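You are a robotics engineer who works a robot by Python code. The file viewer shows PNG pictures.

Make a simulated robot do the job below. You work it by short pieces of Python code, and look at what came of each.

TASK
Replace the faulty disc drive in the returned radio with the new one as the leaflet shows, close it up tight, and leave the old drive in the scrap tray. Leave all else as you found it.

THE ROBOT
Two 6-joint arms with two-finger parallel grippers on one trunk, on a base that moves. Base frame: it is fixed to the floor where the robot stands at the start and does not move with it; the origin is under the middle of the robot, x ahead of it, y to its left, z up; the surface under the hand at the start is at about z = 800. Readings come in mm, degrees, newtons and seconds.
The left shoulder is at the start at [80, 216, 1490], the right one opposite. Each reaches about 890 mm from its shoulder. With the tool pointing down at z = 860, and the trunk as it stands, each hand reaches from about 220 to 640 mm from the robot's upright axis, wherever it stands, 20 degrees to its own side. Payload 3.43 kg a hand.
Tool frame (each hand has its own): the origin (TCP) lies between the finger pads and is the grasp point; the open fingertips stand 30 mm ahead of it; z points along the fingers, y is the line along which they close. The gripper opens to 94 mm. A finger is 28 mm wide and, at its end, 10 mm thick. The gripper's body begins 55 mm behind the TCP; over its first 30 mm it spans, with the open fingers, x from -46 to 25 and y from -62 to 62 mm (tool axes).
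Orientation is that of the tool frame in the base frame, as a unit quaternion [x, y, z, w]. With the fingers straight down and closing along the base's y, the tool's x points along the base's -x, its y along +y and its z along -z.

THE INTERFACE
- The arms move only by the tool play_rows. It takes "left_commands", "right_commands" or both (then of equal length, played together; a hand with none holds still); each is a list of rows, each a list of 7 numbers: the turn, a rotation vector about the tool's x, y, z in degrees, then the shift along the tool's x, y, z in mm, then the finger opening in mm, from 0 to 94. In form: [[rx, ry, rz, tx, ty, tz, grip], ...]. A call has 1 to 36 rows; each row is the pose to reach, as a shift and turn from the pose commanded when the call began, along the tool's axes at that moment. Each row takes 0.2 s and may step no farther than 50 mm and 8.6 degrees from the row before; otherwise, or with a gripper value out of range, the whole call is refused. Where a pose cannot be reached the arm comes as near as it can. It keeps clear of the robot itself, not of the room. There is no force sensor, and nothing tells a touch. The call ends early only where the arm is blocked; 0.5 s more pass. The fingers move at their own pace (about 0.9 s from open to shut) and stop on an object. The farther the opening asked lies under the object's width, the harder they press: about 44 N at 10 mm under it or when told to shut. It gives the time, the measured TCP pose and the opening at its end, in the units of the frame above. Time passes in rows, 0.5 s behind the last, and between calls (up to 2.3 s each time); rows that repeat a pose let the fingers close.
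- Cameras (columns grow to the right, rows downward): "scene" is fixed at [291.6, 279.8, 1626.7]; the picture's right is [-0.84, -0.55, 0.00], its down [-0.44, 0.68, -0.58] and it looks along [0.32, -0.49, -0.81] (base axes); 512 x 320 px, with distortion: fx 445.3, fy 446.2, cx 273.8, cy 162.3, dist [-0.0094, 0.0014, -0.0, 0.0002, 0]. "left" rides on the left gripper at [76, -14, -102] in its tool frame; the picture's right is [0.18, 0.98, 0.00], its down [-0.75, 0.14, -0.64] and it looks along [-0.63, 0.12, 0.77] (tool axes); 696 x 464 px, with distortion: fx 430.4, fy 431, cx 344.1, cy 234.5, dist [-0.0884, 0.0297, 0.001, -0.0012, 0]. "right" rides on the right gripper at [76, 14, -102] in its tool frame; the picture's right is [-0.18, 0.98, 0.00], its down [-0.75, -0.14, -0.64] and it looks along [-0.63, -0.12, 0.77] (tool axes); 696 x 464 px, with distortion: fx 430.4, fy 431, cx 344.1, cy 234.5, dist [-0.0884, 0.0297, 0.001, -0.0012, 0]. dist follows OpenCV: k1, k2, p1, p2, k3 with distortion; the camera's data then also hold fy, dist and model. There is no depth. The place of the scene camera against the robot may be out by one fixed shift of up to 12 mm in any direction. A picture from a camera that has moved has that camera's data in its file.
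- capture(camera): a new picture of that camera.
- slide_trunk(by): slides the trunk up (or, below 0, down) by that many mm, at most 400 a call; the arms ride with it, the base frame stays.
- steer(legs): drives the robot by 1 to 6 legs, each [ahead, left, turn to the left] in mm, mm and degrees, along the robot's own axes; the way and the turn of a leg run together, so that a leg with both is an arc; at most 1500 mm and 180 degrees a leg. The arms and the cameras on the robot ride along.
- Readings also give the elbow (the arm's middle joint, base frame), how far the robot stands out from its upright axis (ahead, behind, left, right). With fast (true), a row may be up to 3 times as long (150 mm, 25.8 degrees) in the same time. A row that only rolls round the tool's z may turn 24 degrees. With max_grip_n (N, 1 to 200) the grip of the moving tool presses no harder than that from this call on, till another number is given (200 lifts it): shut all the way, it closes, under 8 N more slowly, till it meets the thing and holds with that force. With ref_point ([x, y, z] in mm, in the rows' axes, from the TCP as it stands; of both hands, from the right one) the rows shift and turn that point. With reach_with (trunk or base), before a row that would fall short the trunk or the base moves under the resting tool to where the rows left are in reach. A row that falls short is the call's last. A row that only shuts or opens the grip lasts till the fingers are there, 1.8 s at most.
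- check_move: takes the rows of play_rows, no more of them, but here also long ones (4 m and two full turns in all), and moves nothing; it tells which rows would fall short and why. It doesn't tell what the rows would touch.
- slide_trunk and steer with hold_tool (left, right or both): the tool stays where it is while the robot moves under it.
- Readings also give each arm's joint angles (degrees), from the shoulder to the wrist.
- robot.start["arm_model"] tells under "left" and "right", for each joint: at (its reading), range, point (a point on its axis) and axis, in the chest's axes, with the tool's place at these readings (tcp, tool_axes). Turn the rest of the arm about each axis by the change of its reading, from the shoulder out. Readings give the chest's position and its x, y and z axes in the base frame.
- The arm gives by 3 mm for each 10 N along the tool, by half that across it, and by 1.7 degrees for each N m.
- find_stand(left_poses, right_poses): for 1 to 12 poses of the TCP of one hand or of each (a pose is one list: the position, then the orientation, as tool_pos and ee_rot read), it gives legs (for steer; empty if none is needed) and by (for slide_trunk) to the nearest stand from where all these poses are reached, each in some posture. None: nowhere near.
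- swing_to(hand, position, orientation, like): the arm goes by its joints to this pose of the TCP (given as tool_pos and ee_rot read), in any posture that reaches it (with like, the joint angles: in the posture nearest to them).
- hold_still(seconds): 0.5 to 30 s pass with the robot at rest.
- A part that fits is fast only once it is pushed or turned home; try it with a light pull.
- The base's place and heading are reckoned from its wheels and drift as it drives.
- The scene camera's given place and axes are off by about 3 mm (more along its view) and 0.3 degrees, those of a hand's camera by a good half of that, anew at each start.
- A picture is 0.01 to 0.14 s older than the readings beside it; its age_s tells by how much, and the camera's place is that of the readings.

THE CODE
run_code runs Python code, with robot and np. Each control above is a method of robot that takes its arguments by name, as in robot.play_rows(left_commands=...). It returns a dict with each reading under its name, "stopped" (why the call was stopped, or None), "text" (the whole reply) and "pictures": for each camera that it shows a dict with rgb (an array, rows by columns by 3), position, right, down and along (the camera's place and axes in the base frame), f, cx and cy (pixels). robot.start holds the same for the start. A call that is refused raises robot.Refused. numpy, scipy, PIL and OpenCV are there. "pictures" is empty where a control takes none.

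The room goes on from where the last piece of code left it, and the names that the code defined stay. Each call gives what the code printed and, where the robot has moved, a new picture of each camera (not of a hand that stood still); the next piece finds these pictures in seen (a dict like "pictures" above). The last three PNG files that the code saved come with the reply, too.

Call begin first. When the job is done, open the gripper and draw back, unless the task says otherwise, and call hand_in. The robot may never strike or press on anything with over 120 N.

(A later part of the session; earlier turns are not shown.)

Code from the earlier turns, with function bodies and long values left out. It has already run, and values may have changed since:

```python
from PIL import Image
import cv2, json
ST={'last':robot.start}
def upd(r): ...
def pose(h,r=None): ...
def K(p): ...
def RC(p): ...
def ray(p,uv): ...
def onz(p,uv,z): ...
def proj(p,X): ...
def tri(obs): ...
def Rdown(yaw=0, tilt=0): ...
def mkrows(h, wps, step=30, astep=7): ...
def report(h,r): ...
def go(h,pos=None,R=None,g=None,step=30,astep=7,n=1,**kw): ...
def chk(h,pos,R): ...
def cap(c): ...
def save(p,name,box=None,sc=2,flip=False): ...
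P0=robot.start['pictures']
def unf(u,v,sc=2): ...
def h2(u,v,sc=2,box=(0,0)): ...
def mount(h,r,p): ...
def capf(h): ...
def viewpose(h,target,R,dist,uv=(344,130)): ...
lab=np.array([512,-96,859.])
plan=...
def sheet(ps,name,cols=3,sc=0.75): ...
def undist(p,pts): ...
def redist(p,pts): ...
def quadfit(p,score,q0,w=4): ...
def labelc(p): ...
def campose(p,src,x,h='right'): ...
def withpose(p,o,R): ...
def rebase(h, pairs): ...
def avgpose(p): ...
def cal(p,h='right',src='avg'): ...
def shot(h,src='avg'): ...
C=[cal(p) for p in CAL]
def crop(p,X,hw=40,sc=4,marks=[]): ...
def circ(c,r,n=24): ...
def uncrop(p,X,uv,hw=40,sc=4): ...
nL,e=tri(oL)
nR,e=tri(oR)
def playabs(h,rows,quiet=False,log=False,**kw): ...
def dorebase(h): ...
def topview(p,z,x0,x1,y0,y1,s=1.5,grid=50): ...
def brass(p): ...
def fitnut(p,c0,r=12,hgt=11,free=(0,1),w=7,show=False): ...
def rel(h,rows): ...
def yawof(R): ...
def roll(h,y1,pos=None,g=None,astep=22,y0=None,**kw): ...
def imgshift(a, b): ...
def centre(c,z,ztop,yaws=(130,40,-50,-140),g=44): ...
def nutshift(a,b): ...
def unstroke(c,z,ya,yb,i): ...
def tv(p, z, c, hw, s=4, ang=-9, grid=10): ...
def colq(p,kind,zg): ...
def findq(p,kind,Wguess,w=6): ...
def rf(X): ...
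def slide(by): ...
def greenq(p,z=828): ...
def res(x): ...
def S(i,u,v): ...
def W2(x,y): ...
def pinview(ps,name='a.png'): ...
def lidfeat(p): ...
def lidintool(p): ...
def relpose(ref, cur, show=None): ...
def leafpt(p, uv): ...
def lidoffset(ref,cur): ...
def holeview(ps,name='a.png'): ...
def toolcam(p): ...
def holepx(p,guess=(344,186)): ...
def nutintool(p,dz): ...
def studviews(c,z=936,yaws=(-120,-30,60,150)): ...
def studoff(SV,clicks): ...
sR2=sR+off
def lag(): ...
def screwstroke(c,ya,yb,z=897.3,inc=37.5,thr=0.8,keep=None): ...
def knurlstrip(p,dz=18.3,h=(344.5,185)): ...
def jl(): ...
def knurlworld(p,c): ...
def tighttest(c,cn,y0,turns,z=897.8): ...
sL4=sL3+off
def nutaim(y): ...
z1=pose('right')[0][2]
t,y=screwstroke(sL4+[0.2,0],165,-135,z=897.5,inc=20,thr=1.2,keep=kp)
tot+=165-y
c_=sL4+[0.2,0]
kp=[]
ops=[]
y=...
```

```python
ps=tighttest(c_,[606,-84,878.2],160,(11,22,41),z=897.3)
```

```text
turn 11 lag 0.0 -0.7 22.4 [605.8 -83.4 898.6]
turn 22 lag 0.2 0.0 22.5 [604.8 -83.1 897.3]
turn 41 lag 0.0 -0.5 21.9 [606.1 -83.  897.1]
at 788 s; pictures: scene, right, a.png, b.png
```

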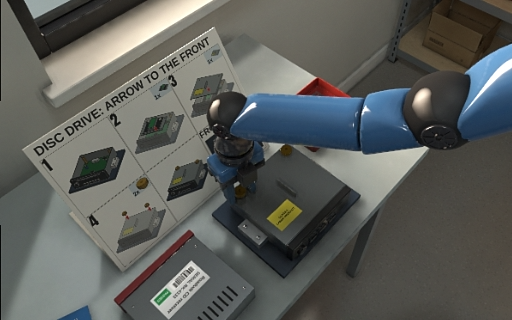

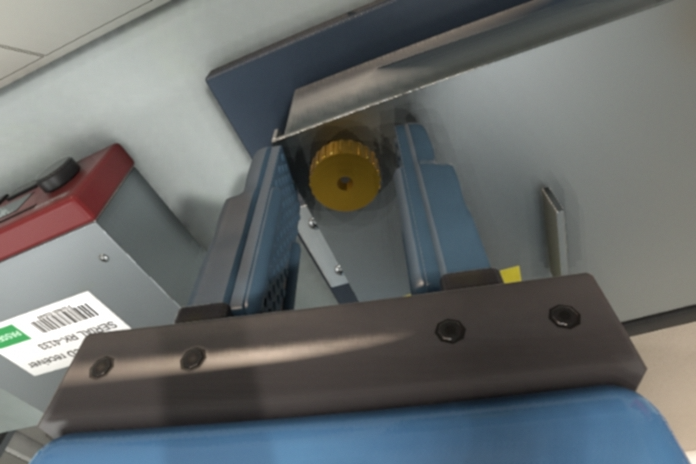

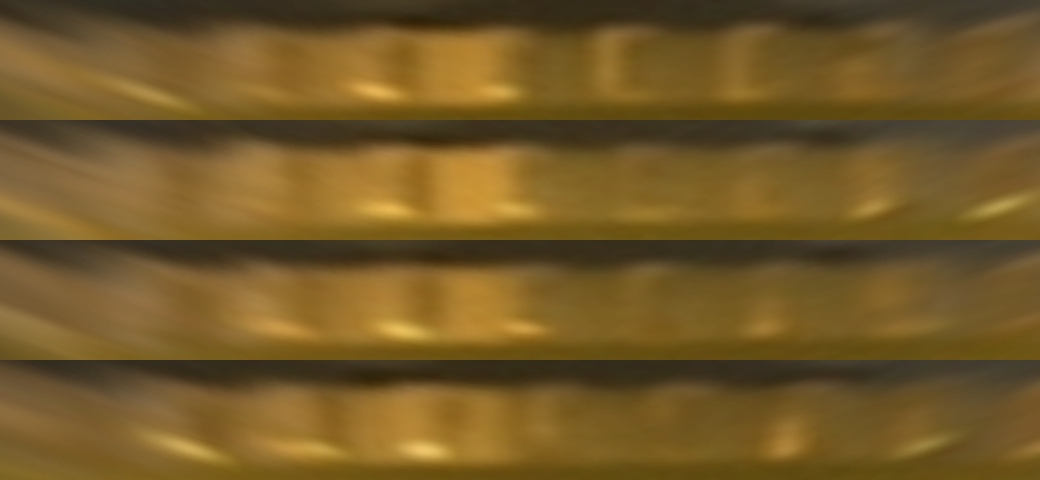

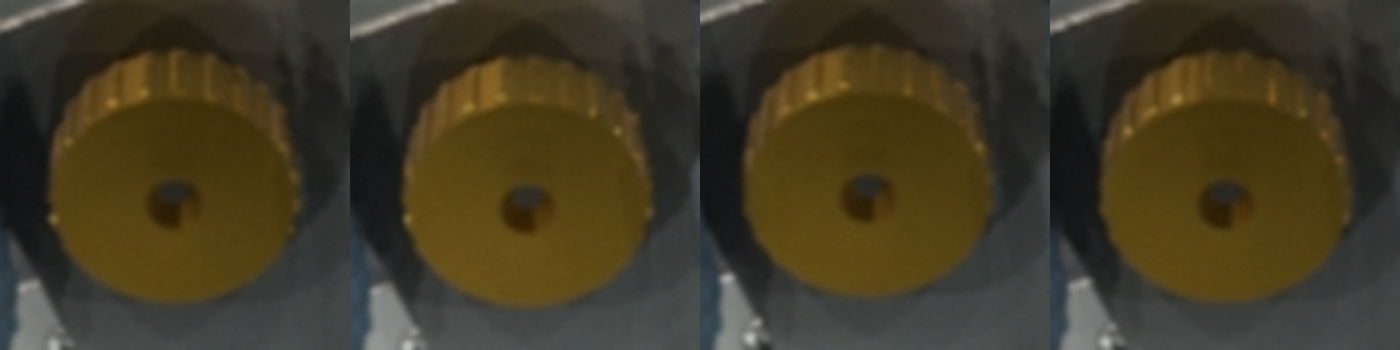

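```python
go('right',[*c_,935],step=12); roll('right',150); go('right',[*(sR2+[0.3,0]),935],step=25); go('right',[*(sR2+[0.3,0]),915],step=10)
p=shot('right','tool'); n=fitnut(p,[583.7,-222.3,878.2])[0]; d=n[:2]-p['tool'][0][:2]; print(d); assert np.linalg.norm(d)<3
go('right',[*(sR2+[0.3,0]),897.4],step=6)
ps=tighttest(sR2+[0.3,0],[583.7,-222.3,878.2],150,(26,),z=897.4)
go('right',[*(sR2+[0.3,0]),945],step=12); go('right',g=94)
FV={}
for i in (3,4,5,7,8):
    y,t,d_,uv=plan[i]; R=Rdown(y,t); q=viewpose('right',lab,R,d_,uv); go('right',q,R,astep=8,quiet=True); FV[i]=shot('right')
sel=[(3,nL),(4,nL),(5,nL),(7,nL),(4,nR),(8,nR)]
sheet([crop(C[i],X-[0,0,4],45,3) for i,X in sel]+[crop(FV[i],X-[0,0,4],45,3) for i,X in sel],'c.png',6,1)
```

```text
right pos [605.1 -84.7 934.9] err [-0.6 -0.7 -0.1] rerr [-0.1  0.   0. ] open 38.4 t 789.1 stop None
right pos [605.6 -84.7 935.1] err [-0.1 -0.7  0.1] rerr [-0.3 -0.2  0.1] open 38.4 t 789.6 stop None
right pos [ 585.7 -221.7  935.4] err [2.2 0.7 0.4] rerr [-0.2 -0.2  0.1] open 38.4 t 791.4 stop None
right pos [ 585.  -220.3  914. ] err [ 1.5  2.1 -1. ] rerr [-0.3 -0.2  0.1] open 38.4 t 792.2 stop None
[-1.  0.]
right pos [ 583.4 -221.1  897.2] err [-0.1  1.3 -0.2] rerr [-0.2 -0.2  0.1] open 38.4 t 793.2 stop None
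turn 26 lag 0.2 -0.5 22.6 [ 583.5 -221.7  896.8]
right pos [ 584.7 -223.   945.1] err [ 1.2 -0.6  0.1] rerr [-0.2 -0.2  0.1] open 37.9 t 799.6 stop None
right pos [ 584.9 -223.5  944.9] err [ 1.4 -1.1 -0.1] rerr [-0.2 -0.2  0.1] open 94.4 t 800.8 stop None
at 811 s; pictures: scene, right, a.png, b.png, c.png
```

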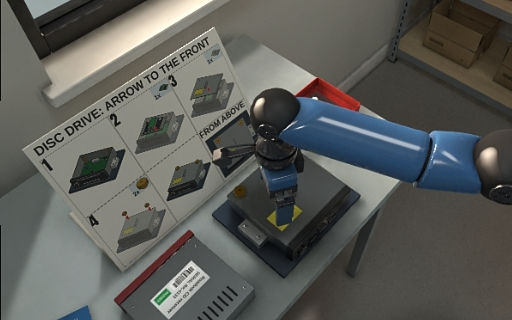

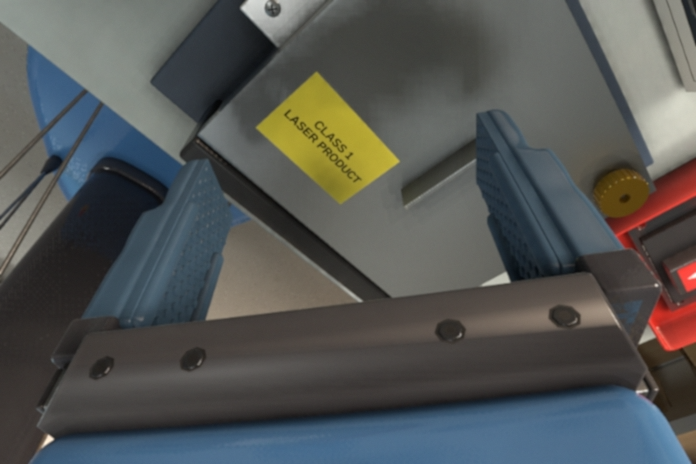

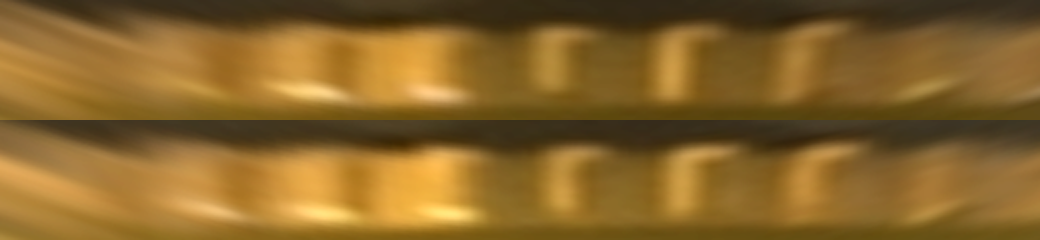

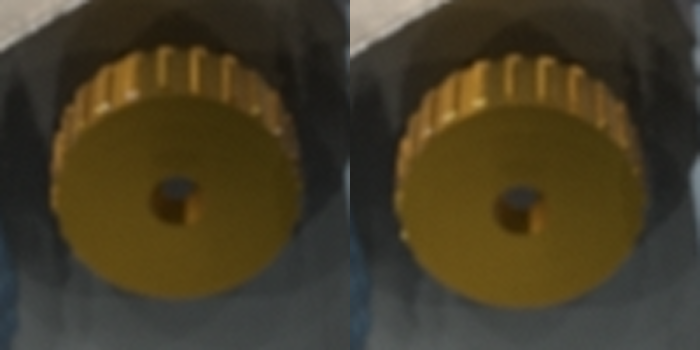

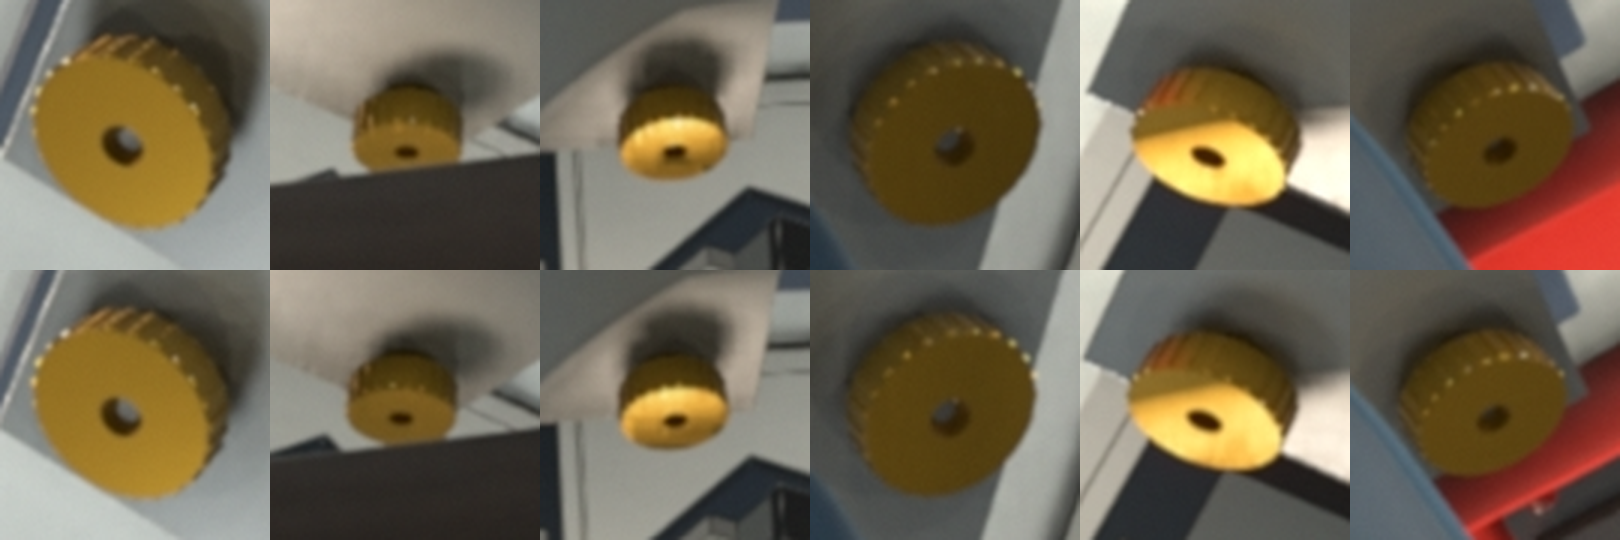

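```python
roll('right',-9); go('right',[520,-130,990]); go('right',[580,-390,975],step=25); t1=shot('right')
go('right',[500,-400,1010],Rdown(0)); go('right',[440,-420,1010],Rdown(0,10))
go('left',[470,380,1030],Rdown(0,8))
upd(robot.hold_still(seconds=3)); SF=cap('scene'); lf=shot('left')
Image.fromarray(np.vstack([cv2.resize(q['rgb'],None,fx=2.4,fy=2.4,interpolation=cv2.INTER_CUBIC) for q in (P0['scene'],SF)])).save('a.png'); save(t1,'b.png',sc=1.5)
```

```text
right pos [524.  -86.1 944.5] err [ 0.   1.5 -0.8] rerr [ 0.1 -0.   0.1] open 94.4 t 812.5 stop None
right pos [ 519.3 -130.1  991.2] err [-0.7 -0.1  1.2] rerr [0.  0.  0.1] open 94.4 t 813.6 stop None
right pos [ 578.8 -388.   974. ] err [-1.2  2.  -1. ] rerr [ 0.   0.  -0.1] open 94.4 t 816.3 stop None
right pos [ 497.7 -399.2 1009.8] err [-2.3  0.8 -0.2] rerr [-0.1  0.   0.1] open 94.4 t 817.4 stop None
right pos [ 439.3 -419.6 1011. ] err [-0.7  0.4  1. ] rerr [-0.1  0.  -0.1] open 94.4 t 818.4 stop None
left pos [ 468.7  381.2 1029.8] err [-1.3  1.2 -0.2] rerr [-0.2 -0.   0.1] open 93.9 t 819.3 stop None
at 822 s; pictures: scene, right, left, a.png, b.png
```

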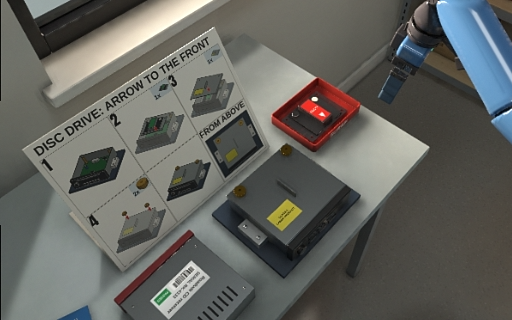

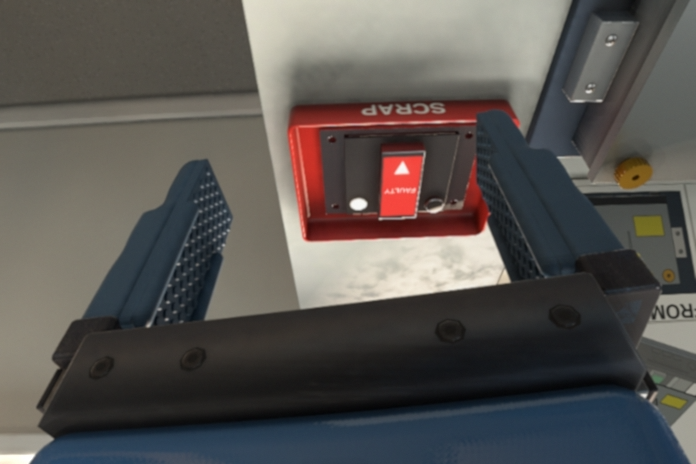

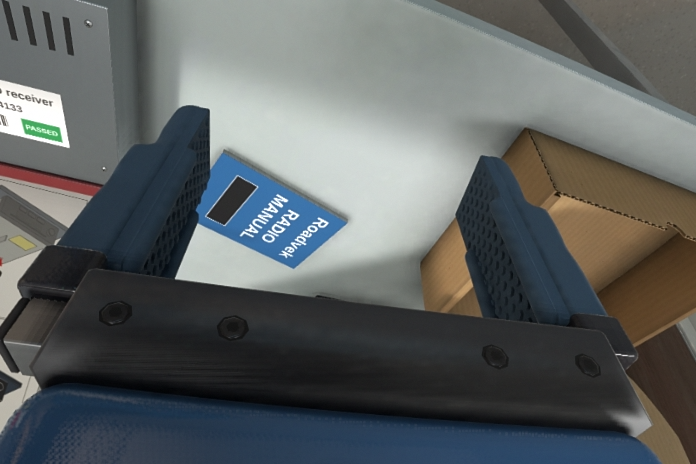

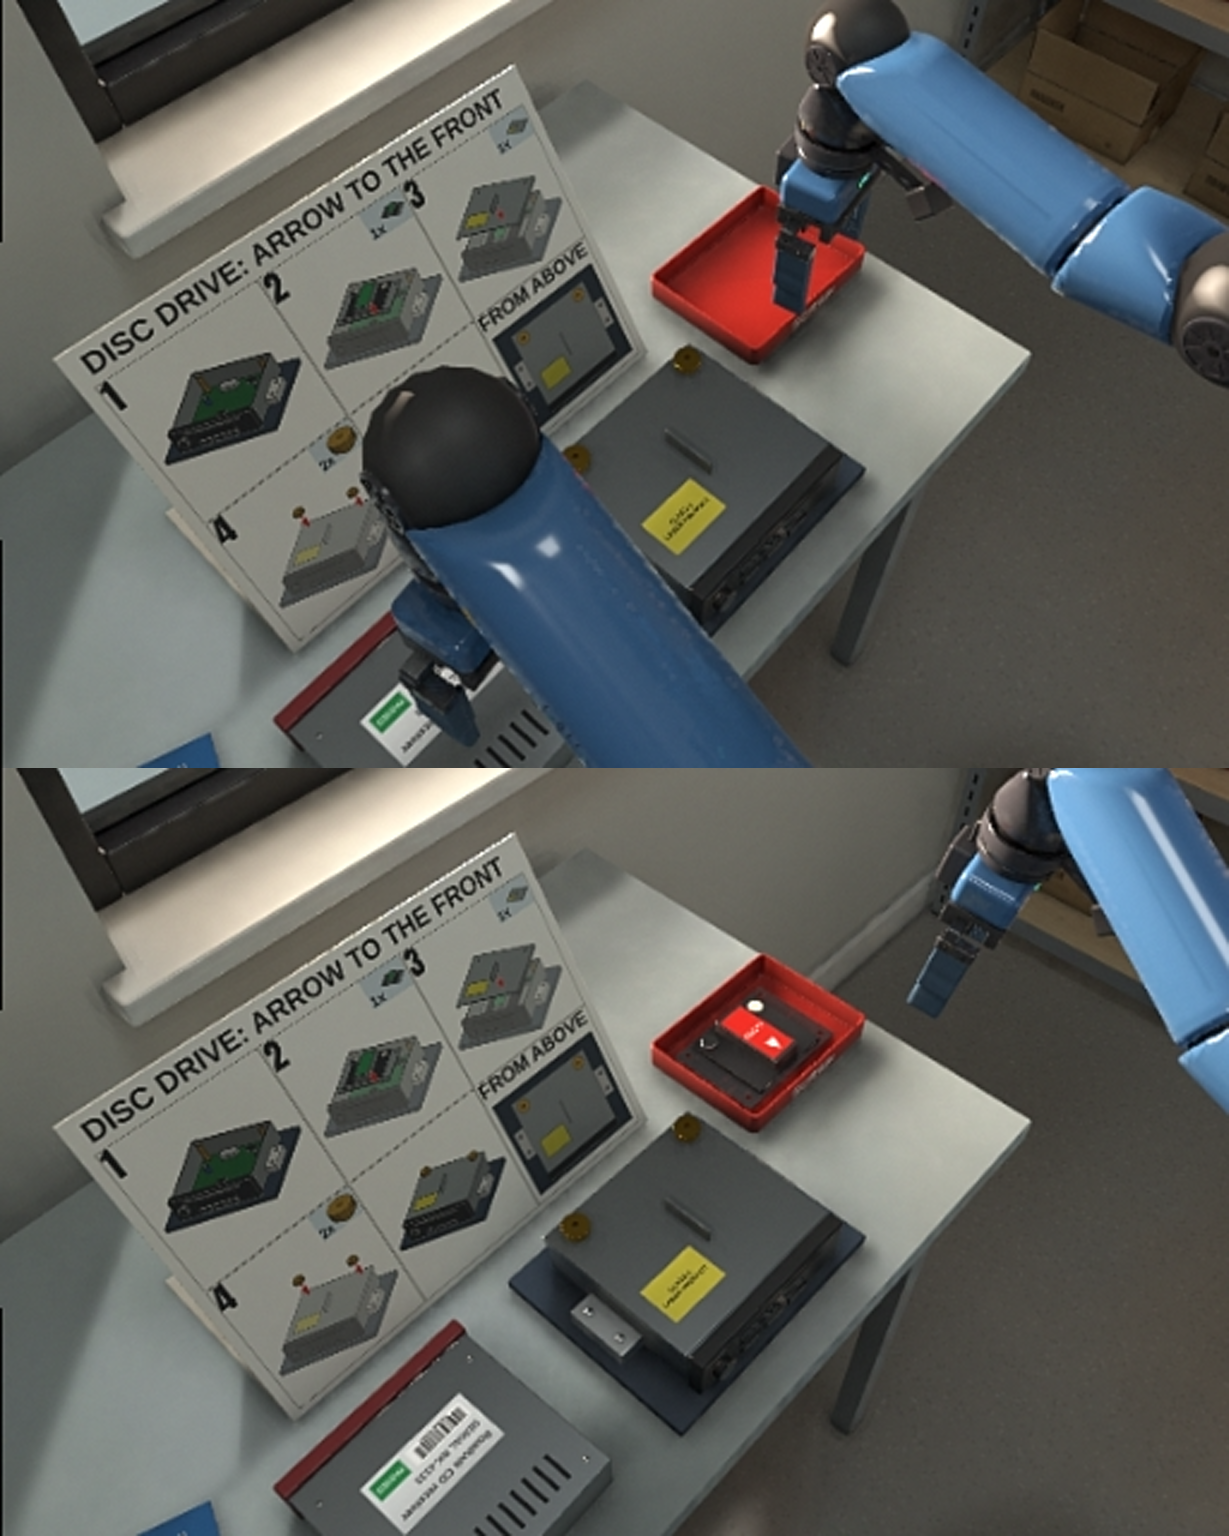

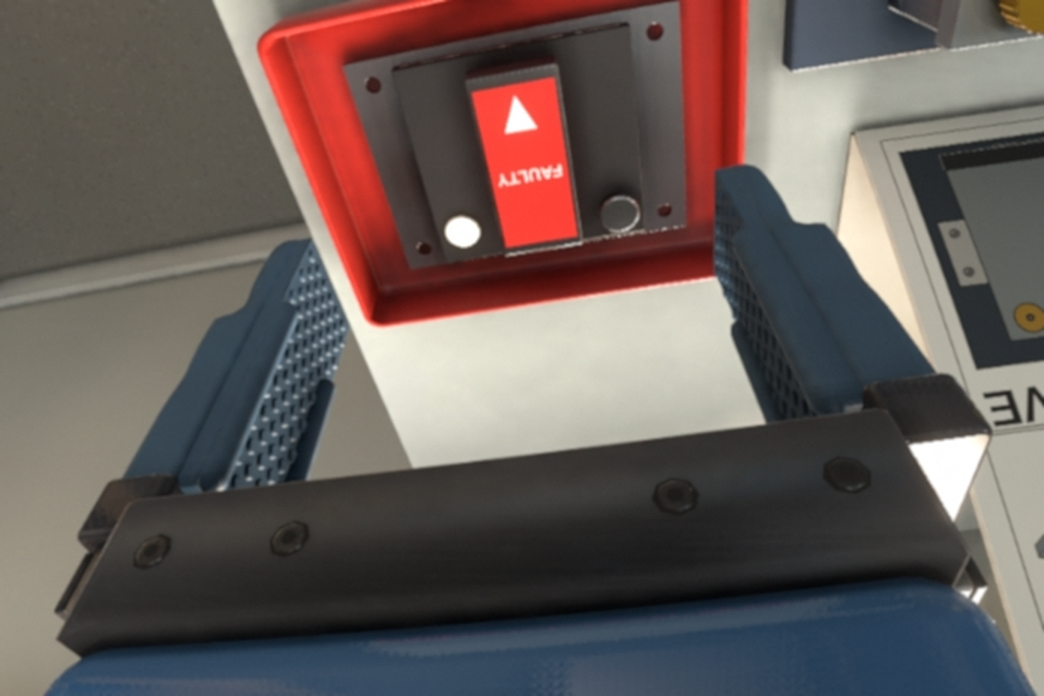

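Request:
hand_in()

```text
Handed in.
```

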